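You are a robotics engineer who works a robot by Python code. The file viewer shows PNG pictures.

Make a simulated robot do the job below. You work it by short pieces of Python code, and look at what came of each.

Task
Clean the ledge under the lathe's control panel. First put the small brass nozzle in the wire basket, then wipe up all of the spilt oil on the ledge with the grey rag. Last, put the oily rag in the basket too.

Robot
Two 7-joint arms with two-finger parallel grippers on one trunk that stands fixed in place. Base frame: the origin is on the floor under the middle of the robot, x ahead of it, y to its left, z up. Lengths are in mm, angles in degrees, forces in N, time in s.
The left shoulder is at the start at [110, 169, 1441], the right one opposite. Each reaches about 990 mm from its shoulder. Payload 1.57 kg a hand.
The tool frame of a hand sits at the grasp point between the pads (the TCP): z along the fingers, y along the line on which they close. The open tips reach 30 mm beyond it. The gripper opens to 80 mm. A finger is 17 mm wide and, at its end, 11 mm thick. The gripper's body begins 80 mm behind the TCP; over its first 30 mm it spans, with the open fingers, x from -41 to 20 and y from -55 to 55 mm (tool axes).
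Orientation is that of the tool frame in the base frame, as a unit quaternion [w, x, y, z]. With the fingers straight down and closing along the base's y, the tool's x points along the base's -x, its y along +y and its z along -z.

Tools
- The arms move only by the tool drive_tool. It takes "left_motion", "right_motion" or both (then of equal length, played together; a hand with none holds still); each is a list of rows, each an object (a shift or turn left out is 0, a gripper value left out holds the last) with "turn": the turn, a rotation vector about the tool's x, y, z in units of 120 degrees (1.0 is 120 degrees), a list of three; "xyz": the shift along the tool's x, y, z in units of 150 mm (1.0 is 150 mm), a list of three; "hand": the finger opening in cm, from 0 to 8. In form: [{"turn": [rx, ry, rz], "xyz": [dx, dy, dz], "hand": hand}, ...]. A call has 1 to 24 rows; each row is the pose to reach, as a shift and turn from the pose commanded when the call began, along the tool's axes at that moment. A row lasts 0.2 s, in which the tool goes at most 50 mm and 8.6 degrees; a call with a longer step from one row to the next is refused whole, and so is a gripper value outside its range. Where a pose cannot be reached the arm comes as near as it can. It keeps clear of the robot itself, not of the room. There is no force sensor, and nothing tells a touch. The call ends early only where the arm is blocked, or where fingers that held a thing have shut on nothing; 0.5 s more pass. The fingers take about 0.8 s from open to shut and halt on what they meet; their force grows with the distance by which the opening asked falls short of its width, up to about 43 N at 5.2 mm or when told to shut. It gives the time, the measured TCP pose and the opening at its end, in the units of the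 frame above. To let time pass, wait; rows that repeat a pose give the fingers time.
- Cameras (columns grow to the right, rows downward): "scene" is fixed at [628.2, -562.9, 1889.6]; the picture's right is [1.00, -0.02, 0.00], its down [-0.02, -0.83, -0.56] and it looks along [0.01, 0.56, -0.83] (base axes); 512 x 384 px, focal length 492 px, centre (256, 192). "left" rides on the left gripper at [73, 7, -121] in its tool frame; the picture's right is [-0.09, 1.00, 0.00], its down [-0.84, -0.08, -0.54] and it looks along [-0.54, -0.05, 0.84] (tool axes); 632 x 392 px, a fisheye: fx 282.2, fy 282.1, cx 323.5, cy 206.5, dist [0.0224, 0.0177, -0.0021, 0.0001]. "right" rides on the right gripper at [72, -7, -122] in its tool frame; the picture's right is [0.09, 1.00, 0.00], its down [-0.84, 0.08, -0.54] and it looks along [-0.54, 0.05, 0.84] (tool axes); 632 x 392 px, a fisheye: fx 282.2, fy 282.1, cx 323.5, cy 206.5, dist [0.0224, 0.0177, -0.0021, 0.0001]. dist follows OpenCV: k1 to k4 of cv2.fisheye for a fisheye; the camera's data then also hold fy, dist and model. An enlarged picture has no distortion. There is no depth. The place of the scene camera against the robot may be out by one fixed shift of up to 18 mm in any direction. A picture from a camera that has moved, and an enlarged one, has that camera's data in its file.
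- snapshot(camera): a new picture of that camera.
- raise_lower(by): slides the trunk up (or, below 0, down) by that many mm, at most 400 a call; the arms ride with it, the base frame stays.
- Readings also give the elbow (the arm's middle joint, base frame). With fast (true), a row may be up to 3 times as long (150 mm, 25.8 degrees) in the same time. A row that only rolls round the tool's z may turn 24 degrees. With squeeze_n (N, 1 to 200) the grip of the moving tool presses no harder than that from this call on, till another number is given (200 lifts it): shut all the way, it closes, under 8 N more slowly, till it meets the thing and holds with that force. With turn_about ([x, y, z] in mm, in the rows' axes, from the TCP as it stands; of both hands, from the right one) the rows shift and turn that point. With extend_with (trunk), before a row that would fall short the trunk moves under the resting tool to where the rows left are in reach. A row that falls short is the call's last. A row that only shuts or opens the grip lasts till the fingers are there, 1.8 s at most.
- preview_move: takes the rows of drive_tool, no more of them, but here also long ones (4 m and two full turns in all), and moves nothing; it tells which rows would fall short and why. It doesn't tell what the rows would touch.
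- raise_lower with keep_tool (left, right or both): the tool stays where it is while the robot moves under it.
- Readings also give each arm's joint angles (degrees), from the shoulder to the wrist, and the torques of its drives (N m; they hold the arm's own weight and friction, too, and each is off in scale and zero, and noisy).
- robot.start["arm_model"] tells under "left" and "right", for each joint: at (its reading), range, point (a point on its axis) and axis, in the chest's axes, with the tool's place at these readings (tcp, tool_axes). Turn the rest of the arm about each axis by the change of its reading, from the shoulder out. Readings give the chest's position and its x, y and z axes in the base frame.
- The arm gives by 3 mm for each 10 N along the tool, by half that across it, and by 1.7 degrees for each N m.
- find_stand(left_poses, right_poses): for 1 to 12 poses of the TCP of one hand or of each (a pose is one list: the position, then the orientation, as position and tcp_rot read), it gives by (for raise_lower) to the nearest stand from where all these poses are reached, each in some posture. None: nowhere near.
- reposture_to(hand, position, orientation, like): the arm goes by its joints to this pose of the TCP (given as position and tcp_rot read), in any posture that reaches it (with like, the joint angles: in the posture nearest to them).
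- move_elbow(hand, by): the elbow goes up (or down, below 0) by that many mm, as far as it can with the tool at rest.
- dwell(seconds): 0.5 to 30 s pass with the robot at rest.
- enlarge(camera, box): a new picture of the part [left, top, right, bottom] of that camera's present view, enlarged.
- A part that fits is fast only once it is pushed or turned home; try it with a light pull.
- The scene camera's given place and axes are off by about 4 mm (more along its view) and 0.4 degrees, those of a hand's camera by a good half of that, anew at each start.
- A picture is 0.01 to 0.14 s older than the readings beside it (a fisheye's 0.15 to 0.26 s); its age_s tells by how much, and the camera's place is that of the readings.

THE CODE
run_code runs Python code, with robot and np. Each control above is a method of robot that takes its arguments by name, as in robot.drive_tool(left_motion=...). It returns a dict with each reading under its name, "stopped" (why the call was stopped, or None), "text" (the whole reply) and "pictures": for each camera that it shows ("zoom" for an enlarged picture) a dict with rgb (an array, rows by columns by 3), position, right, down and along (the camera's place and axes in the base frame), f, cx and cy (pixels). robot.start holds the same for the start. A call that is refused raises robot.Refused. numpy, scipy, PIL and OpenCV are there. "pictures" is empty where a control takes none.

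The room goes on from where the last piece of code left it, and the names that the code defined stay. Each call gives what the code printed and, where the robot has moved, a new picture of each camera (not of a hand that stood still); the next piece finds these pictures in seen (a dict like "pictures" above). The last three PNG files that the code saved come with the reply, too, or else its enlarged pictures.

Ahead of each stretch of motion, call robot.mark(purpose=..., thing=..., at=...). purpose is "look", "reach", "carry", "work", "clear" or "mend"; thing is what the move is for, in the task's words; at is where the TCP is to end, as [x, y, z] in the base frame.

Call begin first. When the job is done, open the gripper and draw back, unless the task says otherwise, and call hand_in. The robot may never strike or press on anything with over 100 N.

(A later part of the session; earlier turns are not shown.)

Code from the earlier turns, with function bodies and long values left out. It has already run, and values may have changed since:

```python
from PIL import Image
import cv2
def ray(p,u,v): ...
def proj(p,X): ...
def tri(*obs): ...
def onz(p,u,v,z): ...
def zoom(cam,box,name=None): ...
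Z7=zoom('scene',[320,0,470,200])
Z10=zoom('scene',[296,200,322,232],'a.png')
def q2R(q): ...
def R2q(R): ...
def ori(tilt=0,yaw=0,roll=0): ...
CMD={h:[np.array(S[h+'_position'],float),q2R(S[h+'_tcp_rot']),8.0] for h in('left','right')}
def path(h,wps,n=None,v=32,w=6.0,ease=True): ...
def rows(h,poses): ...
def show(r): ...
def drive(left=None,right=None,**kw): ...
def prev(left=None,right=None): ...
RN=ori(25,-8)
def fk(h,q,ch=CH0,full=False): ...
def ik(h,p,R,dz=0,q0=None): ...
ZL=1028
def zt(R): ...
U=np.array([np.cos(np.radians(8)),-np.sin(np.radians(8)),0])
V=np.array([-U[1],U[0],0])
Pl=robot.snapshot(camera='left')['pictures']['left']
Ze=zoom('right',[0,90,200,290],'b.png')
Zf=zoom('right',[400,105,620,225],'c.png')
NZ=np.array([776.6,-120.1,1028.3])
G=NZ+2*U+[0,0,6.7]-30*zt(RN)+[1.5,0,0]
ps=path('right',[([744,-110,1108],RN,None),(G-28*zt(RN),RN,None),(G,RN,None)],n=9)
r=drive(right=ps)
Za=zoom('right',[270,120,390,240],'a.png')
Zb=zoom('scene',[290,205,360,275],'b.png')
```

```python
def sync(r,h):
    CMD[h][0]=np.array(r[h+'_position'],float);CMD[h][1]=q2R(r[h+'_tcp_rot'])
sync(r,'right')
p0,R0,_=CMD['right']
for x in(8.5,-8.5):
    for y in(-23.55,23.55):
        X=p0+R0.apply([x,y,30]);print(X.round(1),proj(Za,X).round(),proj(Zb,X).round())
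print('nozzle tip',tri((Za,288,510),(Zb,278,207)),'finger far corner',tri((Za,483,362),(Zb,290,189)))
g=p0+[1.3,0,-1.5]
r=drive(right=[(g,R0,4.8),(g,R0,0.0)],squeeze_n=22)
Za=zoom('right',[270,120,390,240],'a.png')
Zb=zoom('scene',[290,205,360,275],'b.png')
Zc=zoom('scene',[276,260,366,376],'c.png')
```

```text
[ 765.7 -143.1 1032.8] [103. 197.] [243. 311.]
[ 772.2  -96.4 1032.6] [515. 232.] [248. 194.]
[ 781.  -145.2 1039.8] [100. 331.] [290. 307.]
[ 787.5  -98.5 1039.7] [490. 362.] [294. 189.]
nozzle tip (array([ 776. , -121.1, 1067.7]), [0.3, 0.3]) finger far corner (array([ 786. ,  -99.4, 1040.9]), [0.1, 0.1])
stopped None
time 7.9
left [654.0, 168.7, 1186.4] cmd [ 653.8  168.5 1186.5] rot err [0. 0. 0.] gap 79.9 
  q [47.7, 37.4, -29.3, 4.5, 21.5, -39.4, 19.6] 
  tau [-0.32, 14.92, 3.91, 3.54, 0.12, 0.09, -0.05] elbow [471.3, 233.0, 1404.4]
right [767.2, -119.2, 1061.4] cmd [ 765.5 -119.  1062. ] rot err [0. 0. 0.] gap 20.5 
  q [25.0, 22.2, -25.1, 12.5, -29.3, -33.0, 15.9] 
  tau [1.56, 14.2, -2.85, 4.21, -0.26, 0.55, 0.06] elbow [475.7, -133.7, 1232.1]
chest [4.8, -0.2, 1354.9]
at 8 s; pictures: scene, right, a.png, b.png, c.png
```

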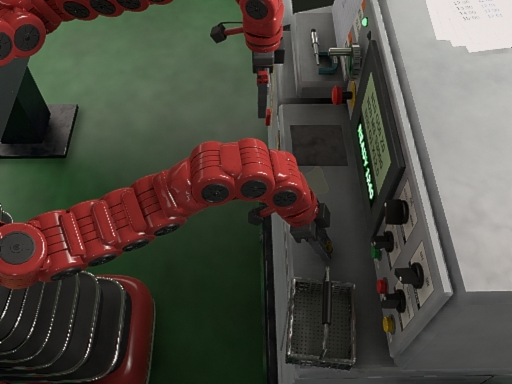

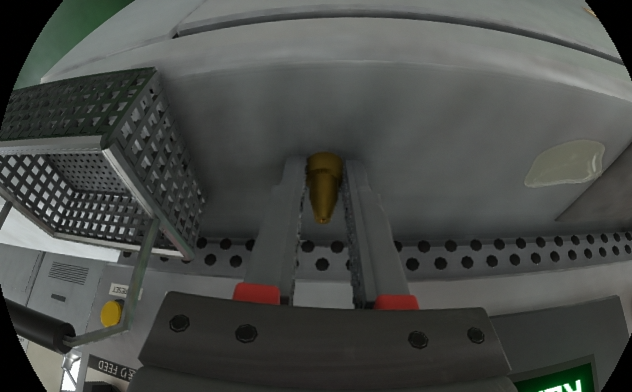

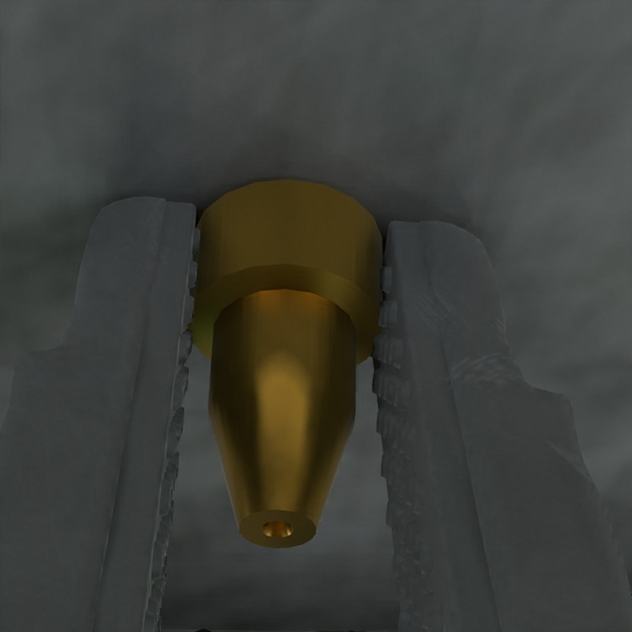

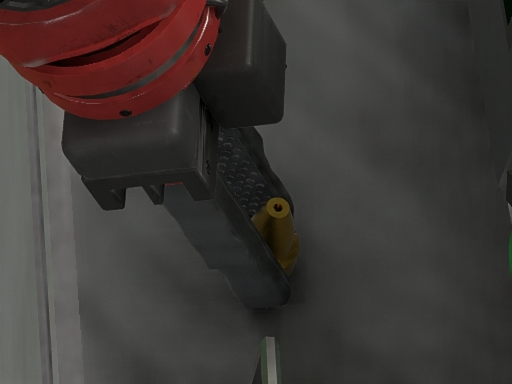

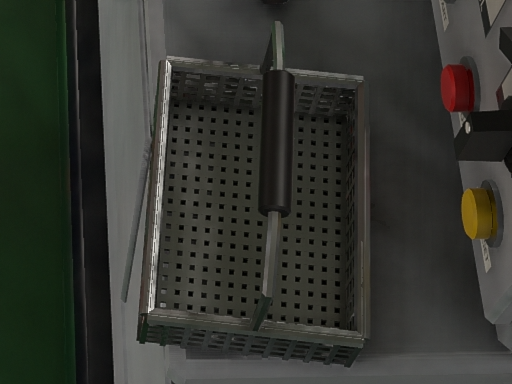

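```python
sync(r,'right')
B0=np.array([683,-332.1,0])
def bk(u,v,z): return B0+u*U+v*V+[0,0,z]
PL=bk(32,46,1065)
ps=path('right',[([750,-121,1098],ori(24,-8),None),([724,-160,1130],ori(21,-8),None),(bk(14,135,1133),ori(20,-8),None),(bk(22,58,1127),ori(22,-8),None),(bk(27,46,1100),RN,None),(PL,RN,None)],n=17)
for p in ps: print(p[0].round(1))
prev(right=ps)
```

```text
[ 766.  -119.2 1064.4]
[ 762.5 -119.4 1073. ]
[ 756.5 -120.  1086.2]
[ 747.8 -121.8 1101.4]
[ 737.1 -133.4 1116.6]
[ 727.2 -151.8 1127.7]
[ 720.9 -170.4 1131.3]
[ 716.5 -191.9 1132.8]
[ 714.9 -213.8 1132.9]
[ 713.8 -237.9 1131.9]
[ 713.1 -260.4 1130. ]
[ 712.9 -277.1 1127.2]
[ 714.8 -288.2 1110.7]
[ 717.4 -290.6 1090.6]
[ 719.4 -290.9 1076.6]
[ 720.6 -291.  1067.9]
[ 721.1 -291.  1065. ]
every row is in reach
at 8 s; pictures: scene
```

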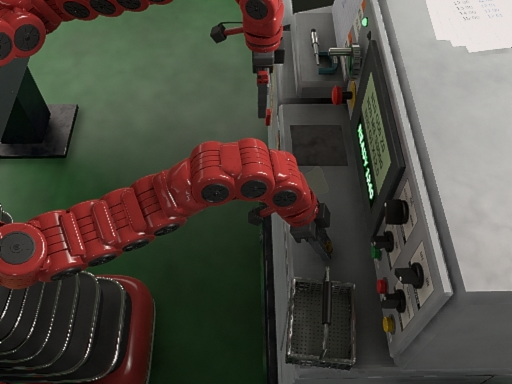

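```python
robot.mark(purpose='carry',thing='small brass nozzle',at=PL.round(0).tolist())
r=drive(right=ps)
Za=zoom('right',[250,100,410,260],'a.png')
Zc=zoom('scene',[266,270,366,376],'c.png')
```

```text
stopped None
time 11.9
left [654.0, 168.2, 1186.4] cmd [ 653.8  168.5 1186.5] rot err [0. 0. 0.] gap 79.9 
  q [47.6, 37.4, -29.3, 4.5, 21.5, -39.4, 19.6] 
  tau [-0.58, 14.79, 3.54, 4.07, 0.08, 0.1, 0.03] elbow [471.3, 233.0, 1404.4]
right [721.4, -290.1, 1065.1] cmd [ 721.1 -291.  1065. ] rot err [-0.04 -0.37  0.12] gap 20.5 
  q [45.9, 17.9, -31.2, 17.0, -37.9, -35.1, -9.8] 
  tau [1.03, 12.36, -4.66, 3.57, 0.03, 0.58, 0.05] elbow [439.9, -219.4, 1213.6]
chest [3.6, -1.4, 1356.6]
at 12 s; pictures: scene, right, a.png, c.png
```

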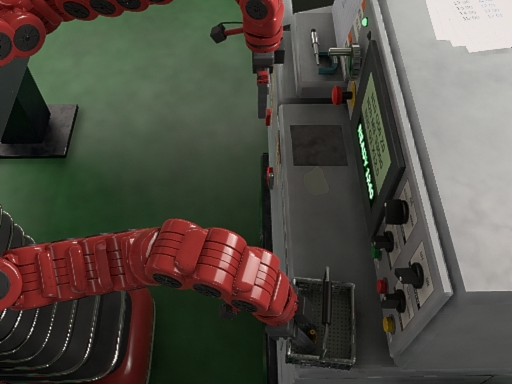

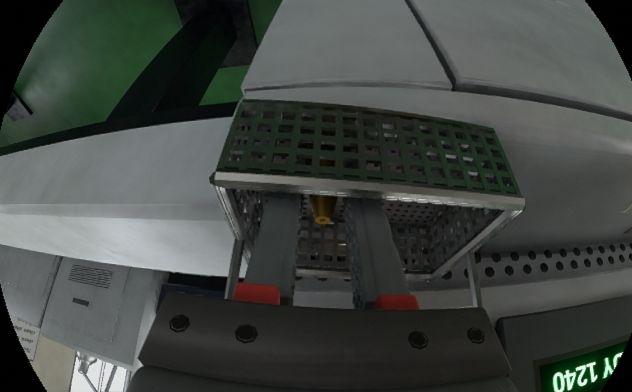

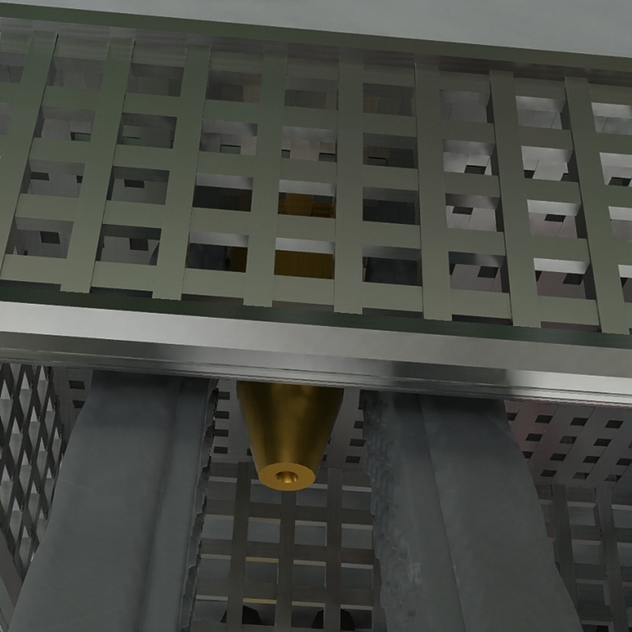

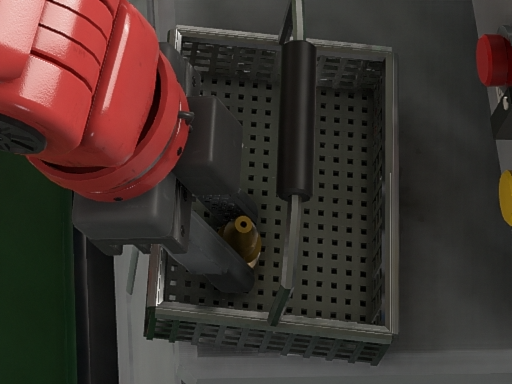

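```python
sync(r,'right')
print(fk('right',r['right_joint angles'],np.array(r['chest position']))[0])
def best(h,tip,R,dz=0):
    p=np.array(tip,float)-30*zt(R)
    out=[ik(h,p,R,dz,q0) for q0 in ([25,22,-25,12,-29,-33,15],[20,30,-15,5,15,-30,10])]
    return min(out,key=lambda a:a[1])
for h,tips,yaws in (('right',[[785,150,1032],[770,140,1032],[795,90,1032]],(0,10,20,30)),('left',[[785,150,1032],[795,0,1032],[720,-255,1070],[720,-255,1200]],(0,-15,-30,-45))):
    for tip in tips:
        print(h,tip,'yaws',yaws)
        for t in (10,20,30,35,40,45):
            print('   tilt',t,[int(best(h,tip,ori(t,y))[1]) for y in yaws])
```

```text
[ 738.34725127 -280.14421672 1035.00360562]
right [785, 150, 1032] yaws (0, 10, 20, 30)
   tilt 10 [71, 69, 68, 68]
   tilt 20 [43, 38, 35, 35]
   tilt 30 [17, 9, 5, 5]
   tilt 35 [5, 0, 0, 0]
   tilt 40 [0, 0, 0, 0]
   tilt 45 [0, 0, 0, 0]
right [770, 140, 1032] yaws (0, 10, 20, 30)
   tilt 10 [56, 54, 53, 53]
   tilt 20 [28, 23, 21, 21]
   tilt 30 [2, 0, 0, 0]
   tilt 35 [0, 0, 0, 0]
   tilt 40 [0, 0, 0, 0]
   tilt 45 [0, 0, 0, 0]
right [795, 90, 1032] yaws (0, 10, 20, 30)
   tilt 10 [58, 56, 56, 56]
   tilt 20 [28, 25, 23, 24]
   tilt 30 [1, 0, 0, 0]
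   tilt 35 [0, 0, 0, 0]
   tilt 40 [0, 0, 0, 0]
   tilt 45 [0, 0, 0, 0]
left [785, 150, 1032] yaws (0, -15, -30, -45)
   tilt 10 [10, 11, 14, 20]
   tilt 20 [0, 0, 0, 0]
   tilt 30 [0, 0, 0, 0]
   tilt 35 [0, 0, 0, 0]
   tilt 40 [0, 0, 0, 0]
   tilt 45 [0, 0, 0, 0]
left [795, 0, 1032] yaws (0, -15, -30, -45)
   tilt 10 [36, 35, 36, 40]
   tilt 20 [4, 2, 5, 13]
   tilt 30 [0, 0, 0, 0]
   tilt 35 [0, 0, 0, 0]
   tilt 40 [0, 0, 0, 0]
   tilt 45 [0, 0, 0, 0]
left [720, -255, 1070] yaws (0, -15, -30, -45)
   tilt 10 [71, 67, 65, 65]
   tilt 20 [46, 37, 32, 33]
   tilt 30 [23, 8, 1, 2]
   tilt 35 [13, 0, 0, 0]
   tilt 40 [4, 0, 0, 0]
   tilt 45 [0, 0, 0, 0]
left [720, -255, 1200] yaws (0, -15, -30, -45)
   tilt 10 [84, 80, 78, 79]
   tilt 20 [57, 49, 44, 45]
   tilt 30 [32, 18, 11, 13]
   tilt 35 [20, 3, 0, 0]
   tilt 40 [9, 0, 0, 0]
   tilt 45 [0, 0, 0, 0]
at 12 s; pictures: none, as the robot has not moved
```

```python
import re
def T(tip,R): return np.array(tip,float)-30*zt(R)
def pv(left=None,right=None):
    a={}
    if left: a['left_motion']=rows('left',left)
    if right: a['right_motion']=rows('right',right)
    return robot.preview_move(**a)['text']
LP=(np.array([600,420,1195.]),ori(3,20),None)
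RP=(np.array([590,-450,1190.]),ori(5,-25),None)
UP=(bk(15,50,1130),ori(21,-8),None)
for t,y in ((25,0),(25,15),(30,0),(30,15),(35,0),(35,10),(40,0)):
    R=ori(t,y)
    rp=[UP,(np.array([715,-100,1130.]),ori(22,0),None)]+[(T(p,R),R,None) for p in([750,140,1080],[770,140,1032],[785,150,1032],[795,90,1032],[795,-20,1032],[740,-20,1032],[750,-20,1200])]
    print('R',t,y,pv(left=[LP]*len(rp),right=rp)[:170])
for t,y in ((20,0),(30,-30),(35,-30),(40,-30)):
    R=ori(t,y)
    lp=[(CMD['left'][0],CMD['left'][1],None)]*2+[(T(p,R),R,None) for p in([785,150,1032],[795,0,1032],[740,0,1200],[720,-255,1200],[720,-255,1070])]
    print('L',t,y,pv(left=lp,right=[UP]+[RP]*(len(lp)-1))[:170])
```

```text
R 25 0 right hand would fall short: row 4, 5, 6 (row 4: the arm can't take that pose from this posture; short by 6.0 mm and 0.0 degrees; another posture of the arm reaches the l
R 25 15 right hand would fall short: row 5 (row 5: the arm can't take that pose from this posture; short by 10.0 mm and 0.0 degrees; another posture of the arm reaches the last p
R 30 0 right hand would fall short: row 5 (row 5: the arm can't take that pose from this posture; short by 4.0 mm and 0.0 degrees; another posture of the arm reaches the last po
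R 30 15 every row is in reach
R 35 0 every row is in reach
R 35 10 every row is in reach
R 40 0 every row is in reach
L 20 0 left hand would fall short: row 6, 7 (row 6: joint 2 at its end (1 is at the shoulder); short by 125.0 mm and 0.0 degrees; no clear posture reaches the last pose from her
L 30 -30 right hand would fall short: row 2 (row 2: joint 3, 6 at its end (1 is at the shoulder); short by 124.0 mm and 13.0 degrees; another posture of the arm reaches the last p
L 35 -30 right hand would fall short: row 2 (row 2: joint 3, 6 at its end (1 is at the shoulder); short by 124.0 mm and 13.0 degrees; another posture of the arm reaches the last p
L 40 -30 right hand would fall short: row 2 (row 2: joint 3, 6 at its end (1 is at the shoulder); short by 124.0 mm and 13.0 degrees; another posture of the arm reaches the last p
at 12 s; pictures: scene
```

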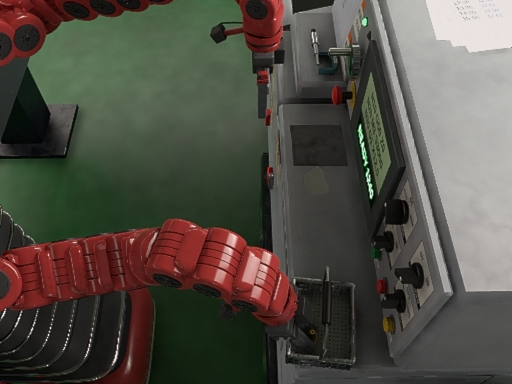

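```python
p0,R0,_=CMD['right']
g=p0+[0,0,-1.5]
up=[(g,R0,0.0),(g,R0,3.2),(g+[-1.2,0.2,7],R0,3.2),(g+[-3.5,0.5,23],R0,3.2),(g+[-6,1,44],ori(24,-8),3.2),(g+[-7.5,3,60],ori(22.5,-8),3.2),(g+[-8,8,67],ori(22,-8),3.2)]
print(pv(right=up))
robot.mark(purpose='clear',thing='small brass nozzle',at=up[-1][0].round(0).tolist())
r=drive(right=up)
Zc=zoom('scene',[276,260,366,376],'c.png')
Zs=zoom('scene',[280,20,400,200],'b.png')
print('handwheel handle', tri((Z7,161,100),(Ze,632,515)))
```

```text
every row is in reach
stopped None
time 14.0
left [654.0, 168.4, 1186.4] cmd [ 653.8  168.5 1186.5] rot err [0. 0. 0.] gap 79.9 
  q [47.6, 37.4, -29.3, 4.5, 21.5, -39.4, 19.6] 
  tau [-0.42, 14.78, 3.99, 3.4, 0.14, 0.04, -0.02] elbow [471.3, 233.0, 1404.4]
right [712.5, -286.2, 1129.3] cmd [ 713.4 -282.1 1130.6] rot err [ 0.01  0.15 -0.41] gap 32.3 
  q [45.5, 22.0, -30.1, 16.8, -30.8, -39.3, -4.1] 
  tau [1.02, 10.62, -2.63, 2.84, 0.0, 0.29, 0.11] elbow [452.7, -234.6, 1261.5]
chest [3.5, -1.2, 1356.6]
handwheel handle (array([ 789.9,  203.1, 1247.8]), [1.5, 1.5])
at 14 s; pictures: scene, right, c.png, b.png
```

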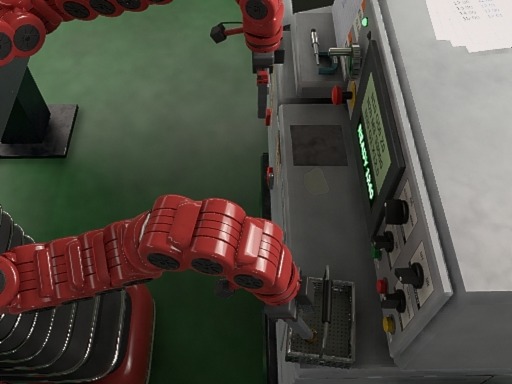

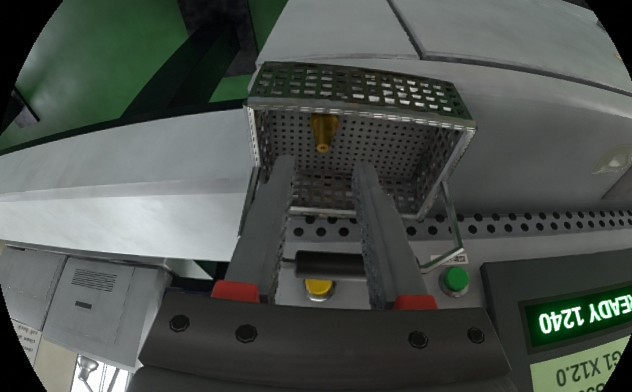

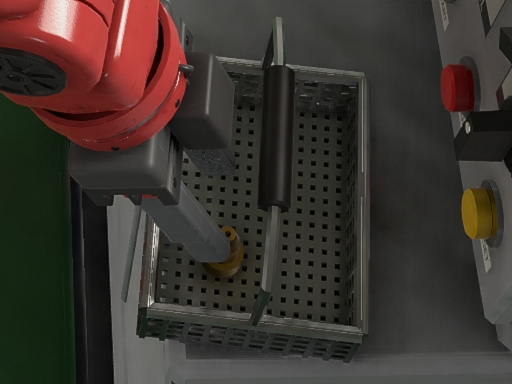

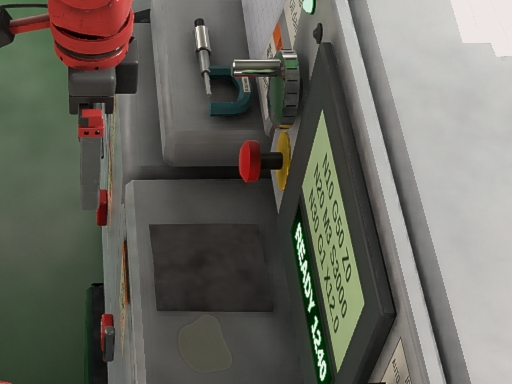

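```python
sync(r,'right');sync(r,'left')
Zs=zoom('scene',[280,112,360,202],'b.png')
RR=ori(30,3)
def TC(xy,z,R=None):
    R=RR if R is None else R
    return np.array([xy[0],xy[1],z],float)-R.apply([8.5,0,30])
PIN=TC((783,149),1027.5)
PRE=PIN+[-8,0,24]
print(PIN,PRE)
n=18
ps=path('right',[(bk(12,130,1138),ori(19,-7),3.4),([722,-80,1134],ori(22,-3),4.6),([752,100,1108],ori(28,2),5.8),(PRE,RR,5.8)],n=n)
pl=path('left',[([625,350,1188],ori(2,0),None)],n=11);pl=pl+[pl[-1]]*(n-11)
for p in ps: print(p[0].round(1))
print(pv(left=pl,right=ps))
print(pv(left=[pl[-1]]*6,right=[(np.array([722,-80,1134.]),ori(22,-3),None)]+[(TC(xy,1027.5),RR,None) for xy in((783,149),(800,80),(800,0),(735,0),(735,100))]))
```

```text
[ 775.37168462  148.60021693 1057.73076211] [ 767.37168462  148.60021693 1081.73076211]
[ 712.5 -282.2 1129.9]
[ 712.5 -270.2 1131.9]
[ 712.6 -250.1 1134.7]
[ 712.8 -222.  1137.5]
[ 713.3 -190.2 1137.9]
[ 714.9 -158.3 1137.3]
[ 717.5 -126.3 1136.2]
[ 720.6  -94.5 1134.7]
[ 723.8  -62.8 1133. ]
[ 727.8  -30.8 1130.4]
[ 732.6    1.2 1126.8]
[ 738.    32.9 1122.2]
[ 744.    63.8 1116.5]
[ 750.5   93.5 1109.7]
[ 757.   118.4 1100.6]
[ 762.7  135.3 1090.5]
[ 766.2  145.3 1083.9]
[ 767.4  148.6 1081.7]
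every row is in reach
right hand would fall short: row 2 (row 2: the arm can't take that pose from this posture; short by 4.0 mm and 0.0 degrees; no clear posture reaches the last pose from here; it does with the tool turned by [9.0, 11.0, 5.0] degrees about the base axes; with extend_with the robot looks for a place from which the rows are in reach)
at 14 s; pictures: scene, b.png
```

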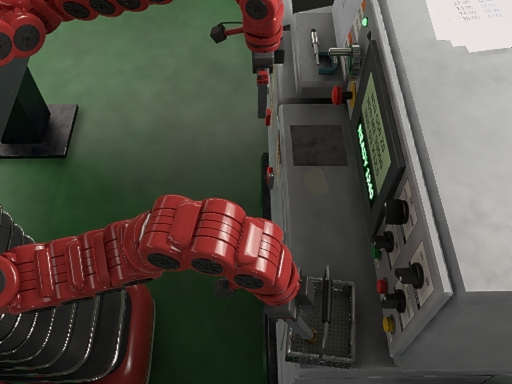

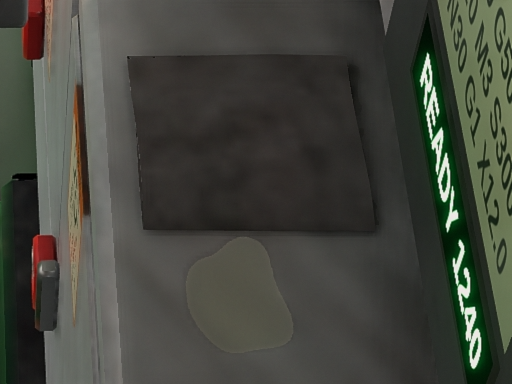

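```python
for t,y in ((32,3),(34,3),(34,6),(36,3)):
    R=ori(t,y)
    print(t,y,pv(left=[pl[-1]]*7,right=[(np.array([722,-80,1134.]),ori(22,-3),None)]+[(TC(xy,1026,R),R,None) for xy in((782,149),(787,149),(800,80),(800,0),(735,0),(735,100))])[:200])
```

```text
32 3 every row is in reach
34 3 every row is in reach
34 6 every row is in reach
36 3 every row is in reach
at 14 s; pictures: scene
```

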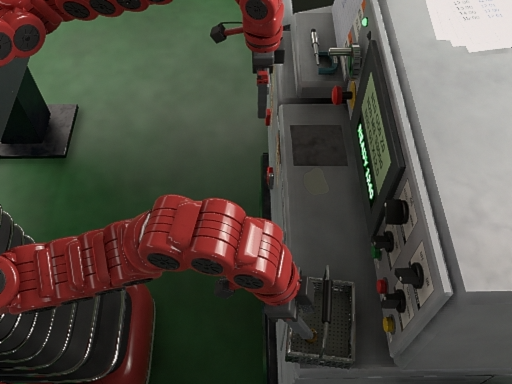

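```python
RR=ori(33,2)
PIN=TC((782,149),1027.5)
PRE=PIN+[-5,0,20]
n=18
ps=path('right',[(bk(12,130,1138),ori(19,-7),3.2),([722,-80,1134],ori(23,-3),4.4),([752,100,1106],ori(31,1),5.8),(PRE,RR,5.8)],n=n)
pl=path('left',[([625,350,1188],ori(2,0),None)],n=11);pl=pl+[pl[-1]]*(n-11)
t=pv(left=pl,right=ps);print(t)
if t.startswith('every'):
    robot.mark(purpose='reach',thing='grey rag',at=PIN.round(0).tolist())
    r=drive(left=pl,right=ps)
    Za=zoom('right',[200,90,460,250],'a.png')
    Zs=zoom('scene',[280,112,360,202],'b.png')
```

```text
every row is in reach
stopped None
time 18.9
left [624.0, 349.6, 1188.0] cmd [ 625.  350. 1188.] rot err [-0.11  0.28 -0.12] gap 79.9 
  q [69.3, 36.4, -30.5, 6.0, 20.0, -40.0, 1.0] 
  tau [-0.39, 13.95, 3.08, 3.24, 0.17, 0.16, 0.06] elbow [422.8, 354.7, 1400.0]
right [768.4, 151.5, 1078.4] cmd [ 767.8  148.7 1077.3] rot err [ 0.25  0.01 -0.01] gap 58.3 
  q [-8.8, 30.6, -15.9, 1.5, -20.1, -23.8, 41.0] 
  tau [1.72, 14.81, 0.26, 3.42, -0.76, 0.32, 0.07] elbow [477.2, 25.1, 1296.9]
chest [4.8, 1.2, 1355.3]
at 19 s; pictures: scene, right, left, a.png, b.png
```

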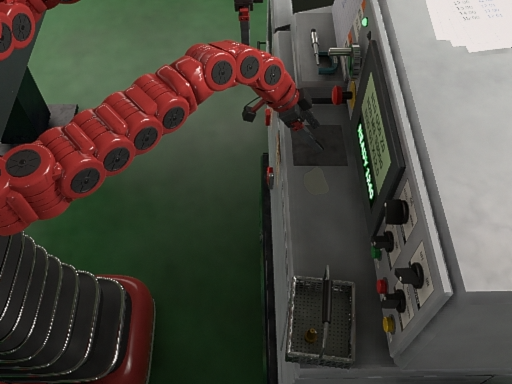

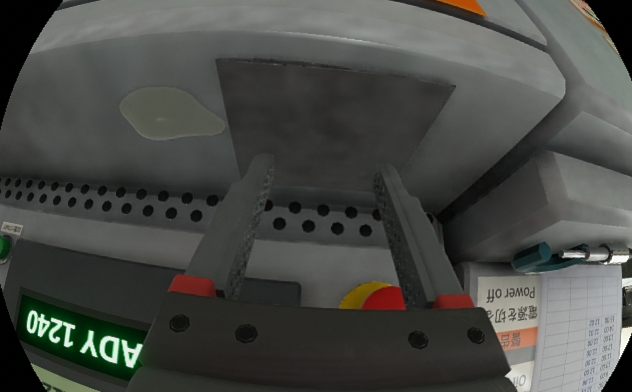

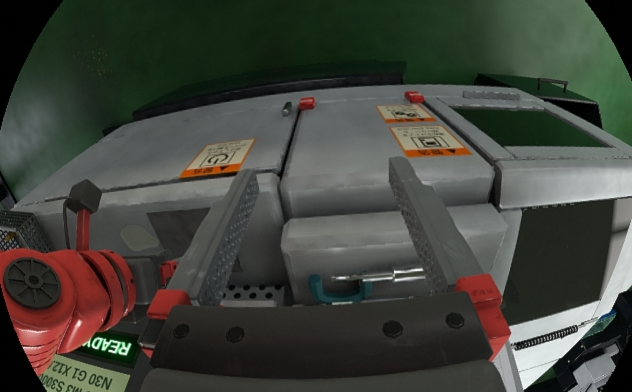

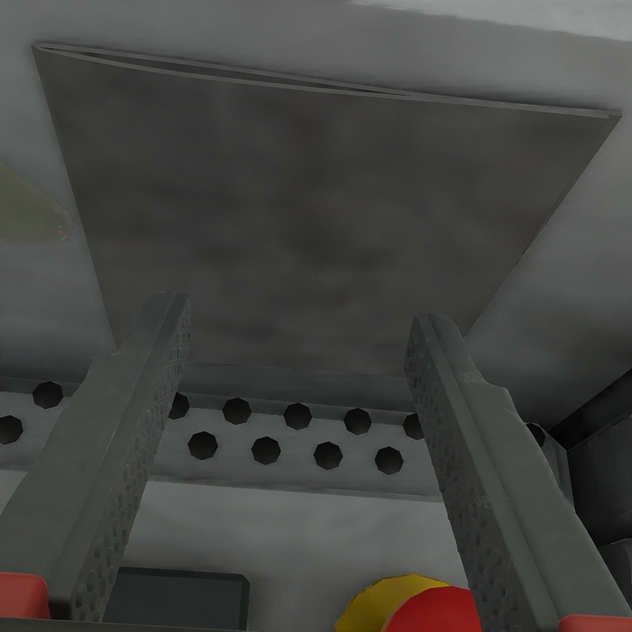

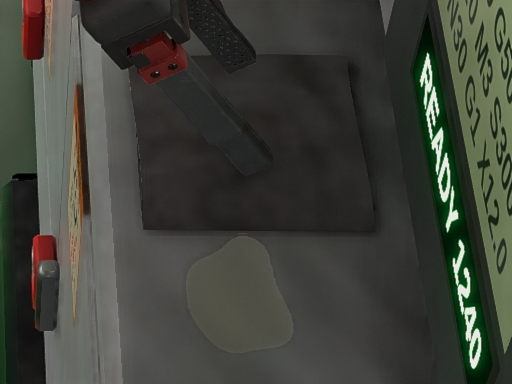

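```python
sync(r,'right');sync(r,'left')
print('A',tri((Za,621,115),(Zs,127.5,57)),'D',tri((Za,32,46),(Zs,143,229)),'C',tri((Za,116,355),(Zs,375,231)))
p0,R0,_=CMD['right']
for x in(8.5,-8.5):
    for y in(-29.15,29.15):
        X=p0+R0.apply([x,y,30]);print(X.round(1),proj(Za,X).round(),proj(Zs,X).round())
print('finger near',tri((Za,415,315),(Zs,229,73)),'far',tri((Za,404,366),(Zs,256,60)))
print('oil tip',tri((Za,73,228),(Zs,246,237)))
tau0=np.array(r['right_joint torques'])
```

```text
A (array([ 724.6,  211.9, 1028.7]), [0.0, 0.0]) D (array([ 724.9,   91. , 1031.7]), [0.2, 0.2]) C (array([ 844.5,   87.4, 1033.2]), [1.2, 1.2])
[ 778.6  122.8 1048.5] [198. 295.] [245. 159.]
[ 776.6  181.1 1048.7] [413. 313.] [231.  73.]
[ 792.9  123.3 1057.7] [198. 351.] [274. 146.]
[ 790.8  181.5 1058. ] [401. 368.] [259.  61.]
finger near (array([ 775.7,  181.2, 1049.4]), [0.4, 0.4]) far (array([ 789.1,  181.8, 1058.2]), [0.1, 0.1])
oil tip (array([ 778.2,   86.2, 1030.6]), [0.7, 0.7])
at 19 s; pictures: none, as the robot has not moved
```

```python
PIN=TC((782,149),1028.0)
ps=path('right',[(PIN,RR,None)],n=4)
r=drive(right=ps)
def corner(r): return (np.array(r['right_position'])+q2R(r['right_tcp_rot']).apply([8.5,0,30])).round(1)
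print(corner(r),np.array(r['right_joint torques'])-tau0)
Za=zoom('right',[200,80,460,240],'a.png')
```

```text
stopped None
time 20.3
left [623.7, 349.4, 1188.7] cmd [ 624.   349.6 1188. ] rot err [-0.11  0.   -0.  ] gap 79.9 
  q [69.2, 36.4, -30.4, 5.9, 20.0, -39.9, 1.0] 
  tau [-0.73, 14.89, 3.25, 4.49, 0.16, 0.14, -0.01] elbow [422.8, 354.7, 1400.0]
right [770.2, 149.5, 1062.5] cmd [ 772.8  148.7 1057.8] rot err [ 0.03 -0.35 -0.08] gap 58.3 
  q [-11.3, 30.5, -14.1, 0.5, -20.5, -22.4, 41.2] 
  tau [0.5, -2.17, -0.33, -8.97, 0.34, -3.23, -0.04] elbow [474.4, 27.3, 1291.1]
chest [3.0, 2.1, 1355.6]
[ 779.6  149.8 1032.8] [ -1.22 -16.98  -0.59 -12.39   1.1   -3.55  -0.11]
at 20 s; pictures: scene, right, a.png
```

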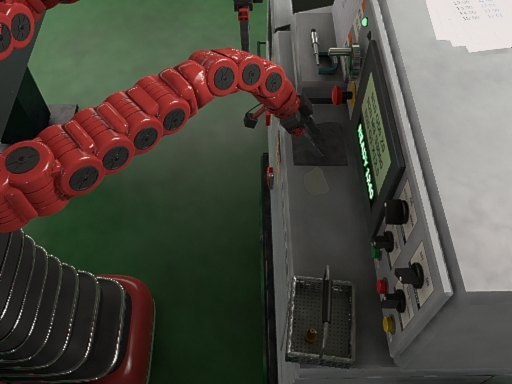

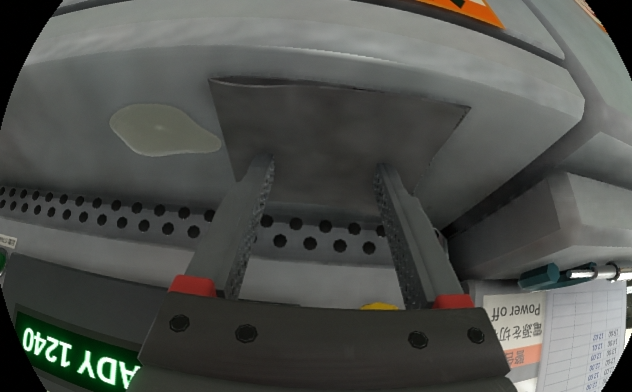

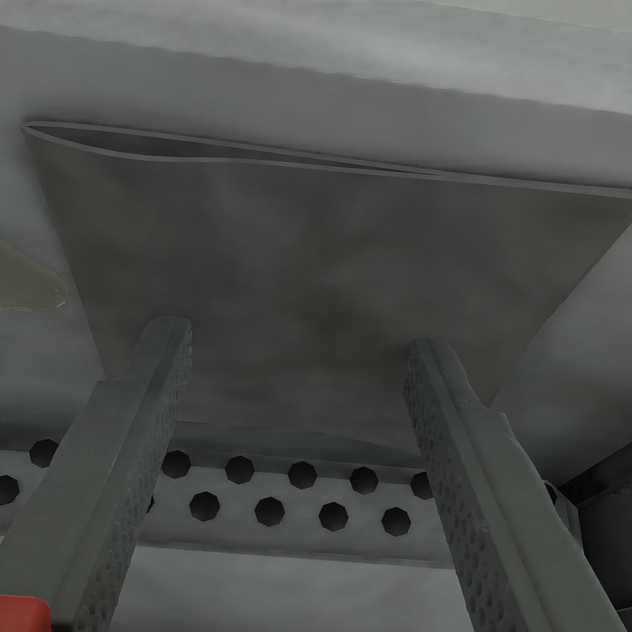

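```python
g=CMD['right'][0]+[0,0,2.3]
r=drive(right=[(g,RR,h) for h in (5.8,4.8,3.7,2.6,1.5,0.0,0.0,0.0)],squeeze_n=200)
print(corner(r),np.array(r['right_joint torques'])-tau0)
Za=zoom('right',[200,60,460,220],'a.png')
Zs=zoom('scene',[280,112,360,202],'b.png')
Zl=zoom('left',[110,190,230,290],'c.png')
```

```text
stopped None
time 23.9
left [624.2, 350.7, 1188.2] cmd [ 624.   349.6 1188. ] rot err [-0.11  0.   -0.  ] gap 79.9 
  q [69.2, 36.4, -30.4, 5.9, 20.0, -40.0, 1.0] 
  tau [-0.55, 14.24, 3.3, 3.84, 0.07, 0.14, 0.02] elbow [422.8, 354.7, 1400.0]
right [771.4, 148.3, 1061.6] cmd [ 772.8  148.7 1060.1] rot err [-0.27 -0.14 -0.29] gap 1.8 
  q [-10.9, 30.6, -14.4, 0.4, -20.6, -22.4, 41.6] 
  tau [0.9, 7.82, -0.84, -1.85, 0.03, -0.86, -0.01] elbow [473.3, 30.3, 1292.0]
chest [3.9, 1.1, 1355.3]
[ 780.7  148.4 1031.8] [-0.82 -6.99 -1.1  -5.27  0.79 -1.18 -0.08]
at 24 s; pictures: scene, right, a.png, b.png, c.png
```

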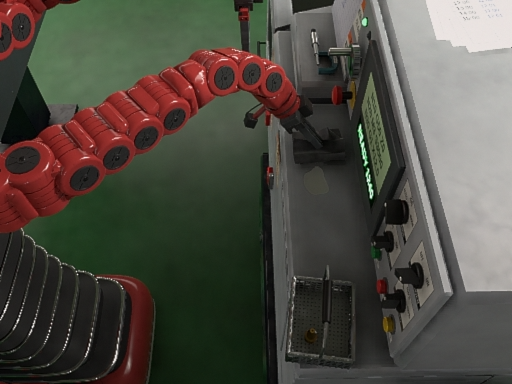

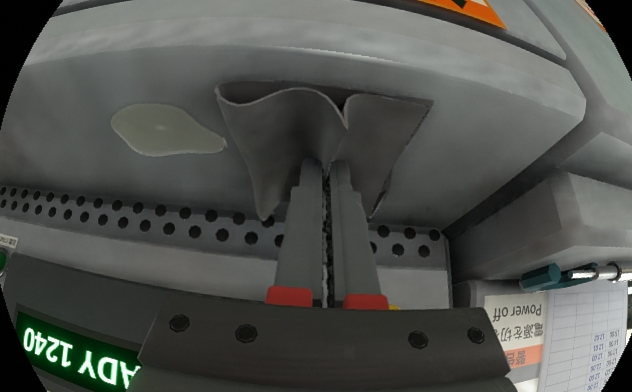

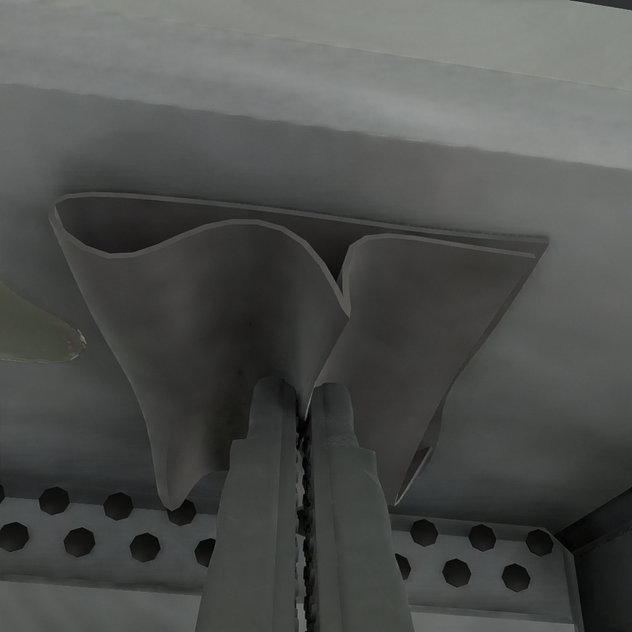

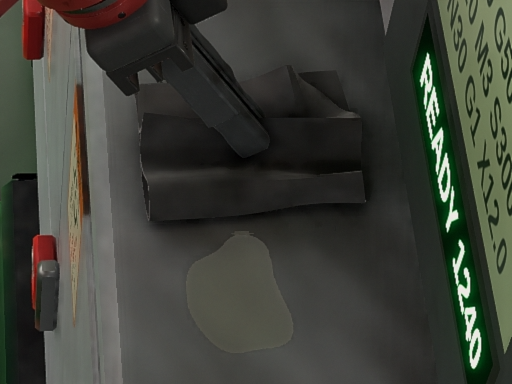

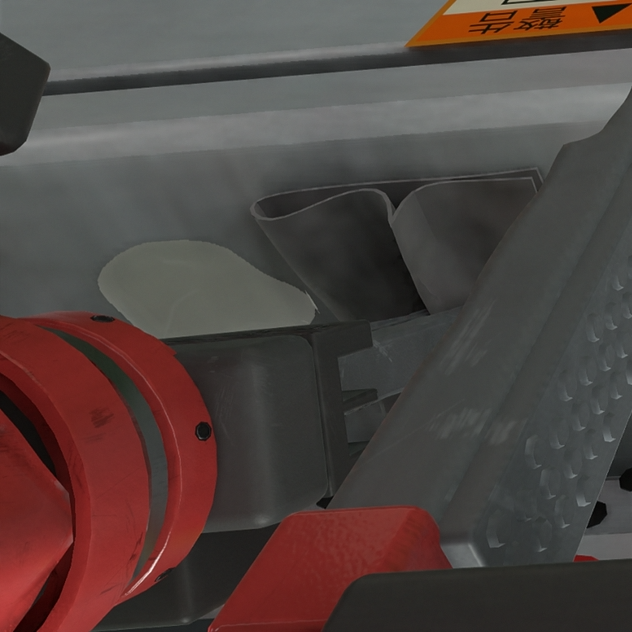

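```python
ZW=1030.0
ps=path('right',[(TC((773,105),ZW),RR,None),(TC((769,48),ZW),RR,None)],n=13)
robot.mark(purpose='work',thing='spilt oil',at=TC((768,-45),ZW).round(0).tolist())
r=drive(right=ps)
print(corner(r),np.array(r['right_joint torques'])-tau0)
Za=zoom('right',[200,60,460,220],'a.png')
Zs=zoom('scene',[275,125,365,225],'b.png')
```

```text
stopped None
time 27.0
left [624.3, 350.9, 1188.1] cmd [ 624.   349.6 1188. ] rot err [-0.11  0.   -0.  ] gap 79.9 
  q [69.2, 36.5, -30.4, 5.9, 20.1, -39.9, 0.9] 
  tau [-0.11, 14.5, 3.05, 4.05, 0.08, 0.11, 0.06] elbow [422.8, 354.7, 1400.0]
right [759.2, 47.1, 1062.0] cmd [ 759.8   47.7 1059.8] rot err [-0.   -0.13  0.03] gap 1.8 
  q [23.5, 25.1, -32.3, 6.0, -32.3, -26.4, 33.1] 
  tau [2.75, 6.93, -0.28, -2.12, -0.63, -1.57, -0.01] elbow [454.1, -64.6, 1249.5]
chest [3.9, 1.2, 1355.3]
[ 768.5   47.4 1032.2] [ 1.03 -7.88 -0.54 -5.54  0.13 -1.89 -0.08]
at 27 s; pictures: scene, right, a.png, b.png
```

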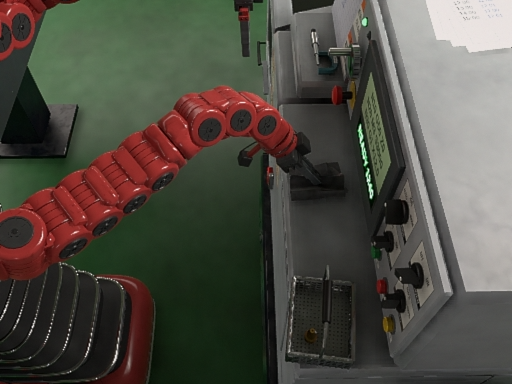

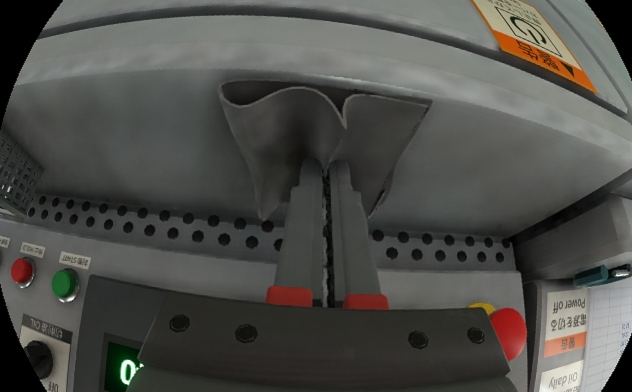

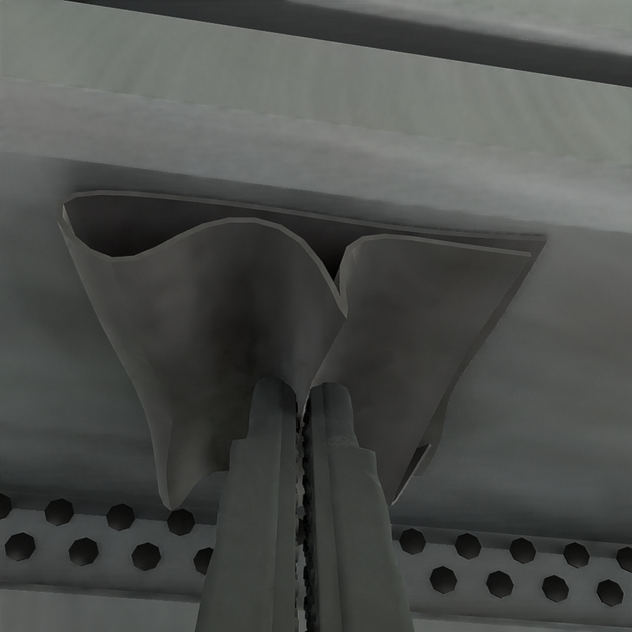

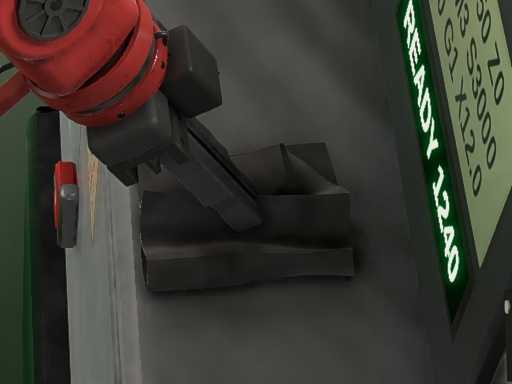

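```python
ps=path('right',[(TC((770,-45),ZW+0.2),RR,None)],n=12)
print(pv(right=ps))
r=drive(right=ps)
print(corner(r),np.array(r['right_joint torques'])-tau0)
Za=zoom('right',[380,80,600,230],'a.png')
Zs=zoom('scene',[280,140,360,220],'b.png')
Zl=zoom('left',[100,190,220,290],'c.png')
```

```text
every row is in reach
stopped None
time 29.9
left [624.2, 350.8, 1188.1] cmd [ 624.   349.6 1188. ] rot err [-0.11  0.   -0.  ] gap 79.9 
  q [69.2, 36.5, -30.4, 5.9, 20.1, -39.9, 0.9] 
  tau [-0.38, 14.27, 2.69, 3.27, 0.11, 0.12, 0.03] elbow [422.8, 354.7, 1400.0]
right [759.1, -43.0, 1061.8] cmd [ 760.8  -45.3 1060. ] rot err [ 0.   -0.24  0.03] gap 1.8 
  q [22.0, 18.2, -30.2, 14.9, -41.7, -30.3, 6.7] 
  tau [2.37, 5.64, -1.44, -1.63, -0.62, -1.98, -0.04] elbow [436.6, -80.2, 1203.3]
chest [3.7, 1.1, 1355.6]
[ 768.4  -42.7 1032.1] [ 0.65 -9.17 -1.7  -5.05  0.14 -2.3  -0.11]
at 30 s; pictures: scene, right, a.png, b.png, c.png
```

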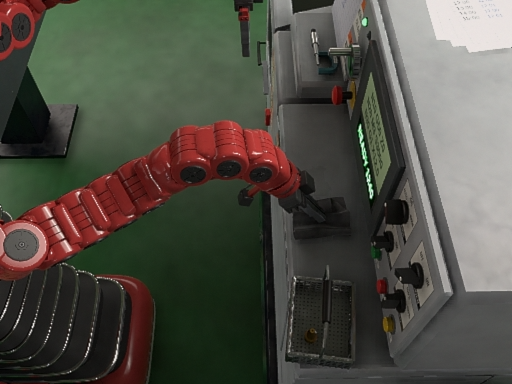

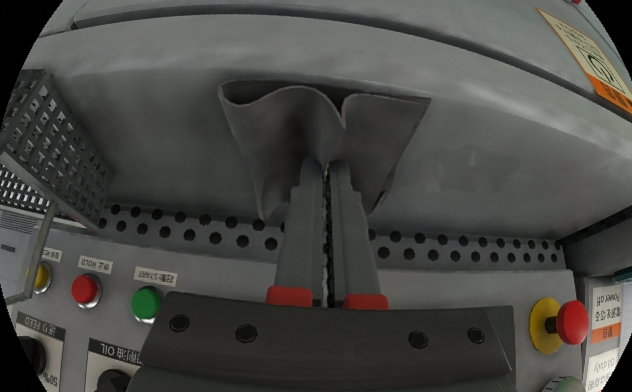

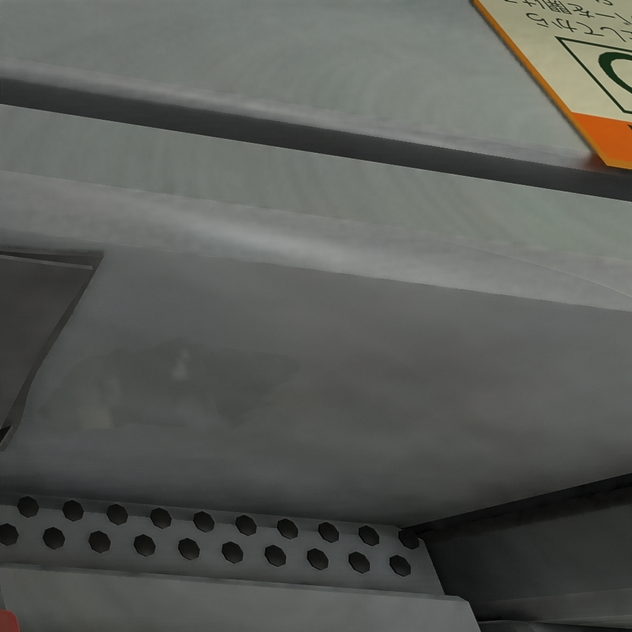

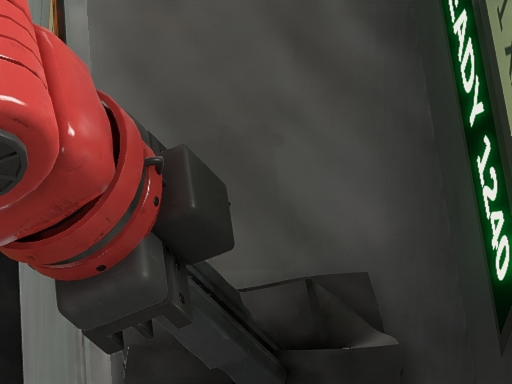

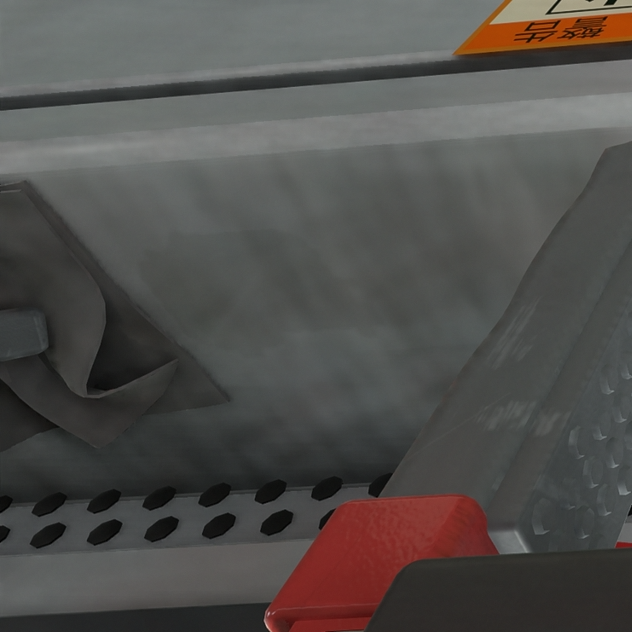

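```python
def topview(p,x0=700,x1=860,y0=-60,y1=140,s=3,z=1029):
    ys,xs=np.meshgrid(np.arange(y0,y1,1/s),np.arange(x0,x1,1/s))
    X=np.stack([xs,ys,np.full_like(xs,z)],-1)-np.array(p['position'])
    c=X@np.array([p['right'],p['down'],p['along']]).T
    if p.get('dist') is not None:
        rr=np.hypot(c[...,0],c[...,1]);th=np.arctan2(rr,c[...,2]);k=p['dist']
        td=th*(1+k[0]*th**2+k[1]*th**4+k[2]*th**6+k[3]*th**8)
        u=p['cx']+p['f']*td*c[...,0]/rr;v=p['cy']+p['fy']*td*c[...,1]/rr
    else:
        u=p['cx']+p['f']*c[...,0]/c[...,2];v=p['cy']+p['f']*c[...,1]/c[...,2]
    im=cv2.remap(np.ascontiguousarray(p['rgb']),u.astype('f4'),v.astype('f4'),cv2.INTER_LINEAR).astype(float)
    m=(xs>735)&(xs<810)&(ys>15)&(ys<95)
    med=np.median(im[m],0)
    im=np.clip((im-med)*5+128,0,255).astype('u1')
    for y in range(-200,300,50):
        if y0<y<y1: cv2.putText(im,str(y),(int((y-y0)*s),12),0,0.4,(255,255,0));cv2.line(im,(int((y-y0)*s),0),(int((y-y0)*s),20),(255,255,0))
    for x in range(725,875,25):
        if x0<x<x1: cv2.putText(im,str(x),(0,int((x-x0)*s)),0,0.4,(255,255,0));cv2.line(im,(0,int((x-x0)*s)),(30,int((x-x0)*s)),(255,255,0))
    return im
Image.fromarray(np.hstack([topview(Za),topview(Zl)])).save('t1.png')
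Image.fromarray(topview(Zs)).save('t2.png')
W1=(Za,Zs,Zl)
```

```text
at 30 s; pictures: t1.png, t2.png
```

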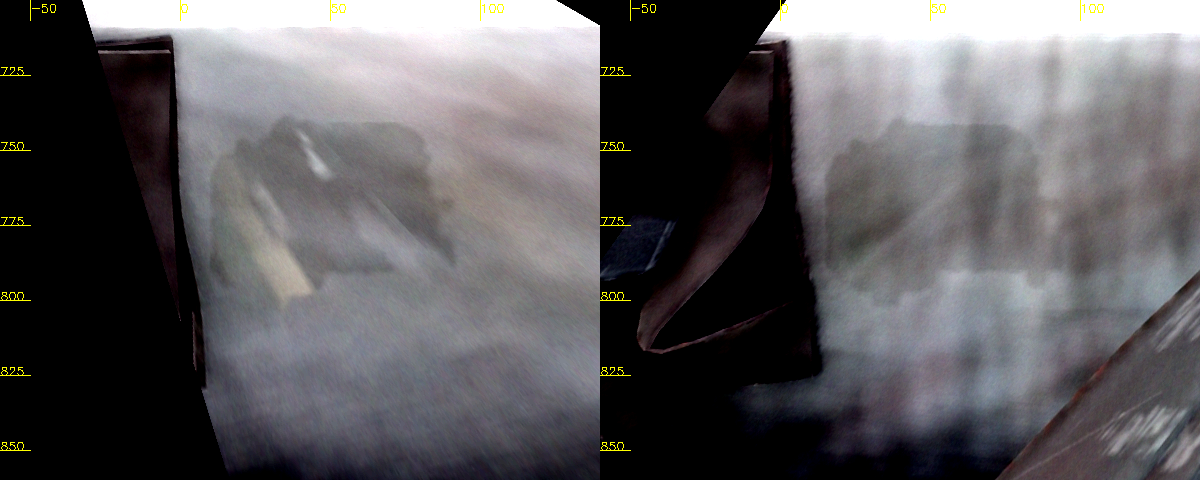

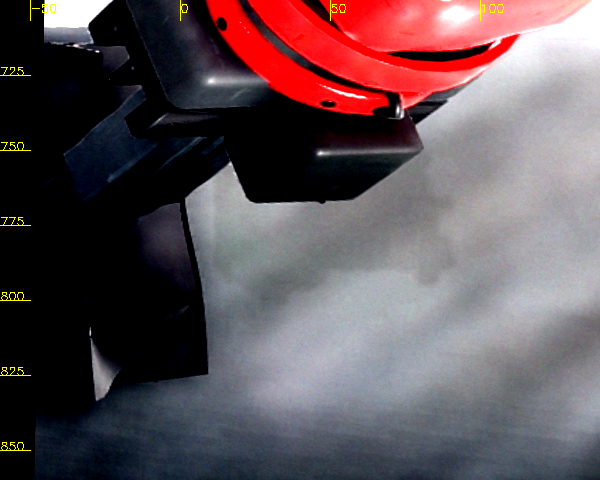

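```python
ZW=1030.1
robot.mark(purpose='work',thing='spilt oil',at=TC((778,-48),ZW).round(0).tolist())
ps=path('right',[(TC(xy,ZW),RR,None) for xy in((759,-5),(757,50),(758,98),(771,115),(783,98),(785,50),(785,0),(778,-48))],n=36)
t=pv(right=ps[:24]);print(t)
r=drive(right=ps[:18])
print(corner(r),np.array(r['right_joint torques'])-tau0)
Image.fromarray(r['pictures']['right']['rgb']).save('m.png') if 'right' in r['pictures'] else None
if not r['stopped']:
    r=drive(right=ps[18:])
    print(corner(r),np.array(r['right_joint torques'])-tau0)
Za=zoom('right',[380,80,600,230],'a.png')
Zs=zoom('scene',[280,140,360,220])
Zl=zoom('left',[100,190,220,290])
Image.fromarray(np.hstack([topview(Za),topview(Zl),topview(Zs)])).save('t1.png')
```

```text
every row is in reach
stopped None
time 34.0
left [624.1, 350.5, 1188.2] cmd [ 624.   349.6 1188. ] rot err [-0.11  0.   -0.  ] gap 79.9 
  q [69.3, 36.5, -30.5, 5.8, 20.1, -39.9, 0.9] 
  tau [-0.79, 14.1, 3.55, 4.1, 0.15, 0.16, 0.03] elbow [422.8, 354.7, 1400.0]
right [760.0, 112.6, 1060.5] cmd [ 762.2  114.6 1059.9] rot err [-0.19 -0.14 -0.14] gap 1.8 
  q [0.9, 25.6, -21.4, 7.2, -28.7, -27.1, 34.3] 
  tau [0.49, 5.93, -1.39, -2.18, -0.03, -0.94, 0.1] elbow [459.3, -2.1, 1246.1]
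chest [3.4, 1.3, 1355.9]
[ 769.3  112.8 1030.7] [-1.23 -8.88 -1.65 -5.6   0.73 -1.26  0.03]
stopped None
time 37.8
left [624.2, 350.8, 1188.1] cmd [ 624.   349.6 1188. ] rot err [-0.11  0.   -0.  ] gap 79.9 
  q [69.2, 36.5, -30.4, 5.8, 20.1, -39.9, 0.9] 
  tau [-0.29, 14.38, 2.95, 3.63, 0.09, 0.14, 0.01] elbow [422.8, 354.7, 1400.0]
right [766.6, -46.7, 1061.7] cmd [ 768.8  -48.3 1059.9] rot err [ 0.19 -0.13  0.21] gap 1.8 
  q [18.2, 18.8, -26.7, 15.3, -36.9, -30.6, 6.4] 
  tau [3.0, 4.4, -0.06, -3.16, -0.63, -2.67, -0.04] elbow [448.3, -80.7, 1199.3]
chest [3.5, 1.5, 1355.8]
[ 775.9  -46.2 1031.9] [  1.28 -10.41  -0.32  -6.58   0.13  -2.99  -0.11]
at 38 s; pictures: scene, right, a.png, t1.png
```

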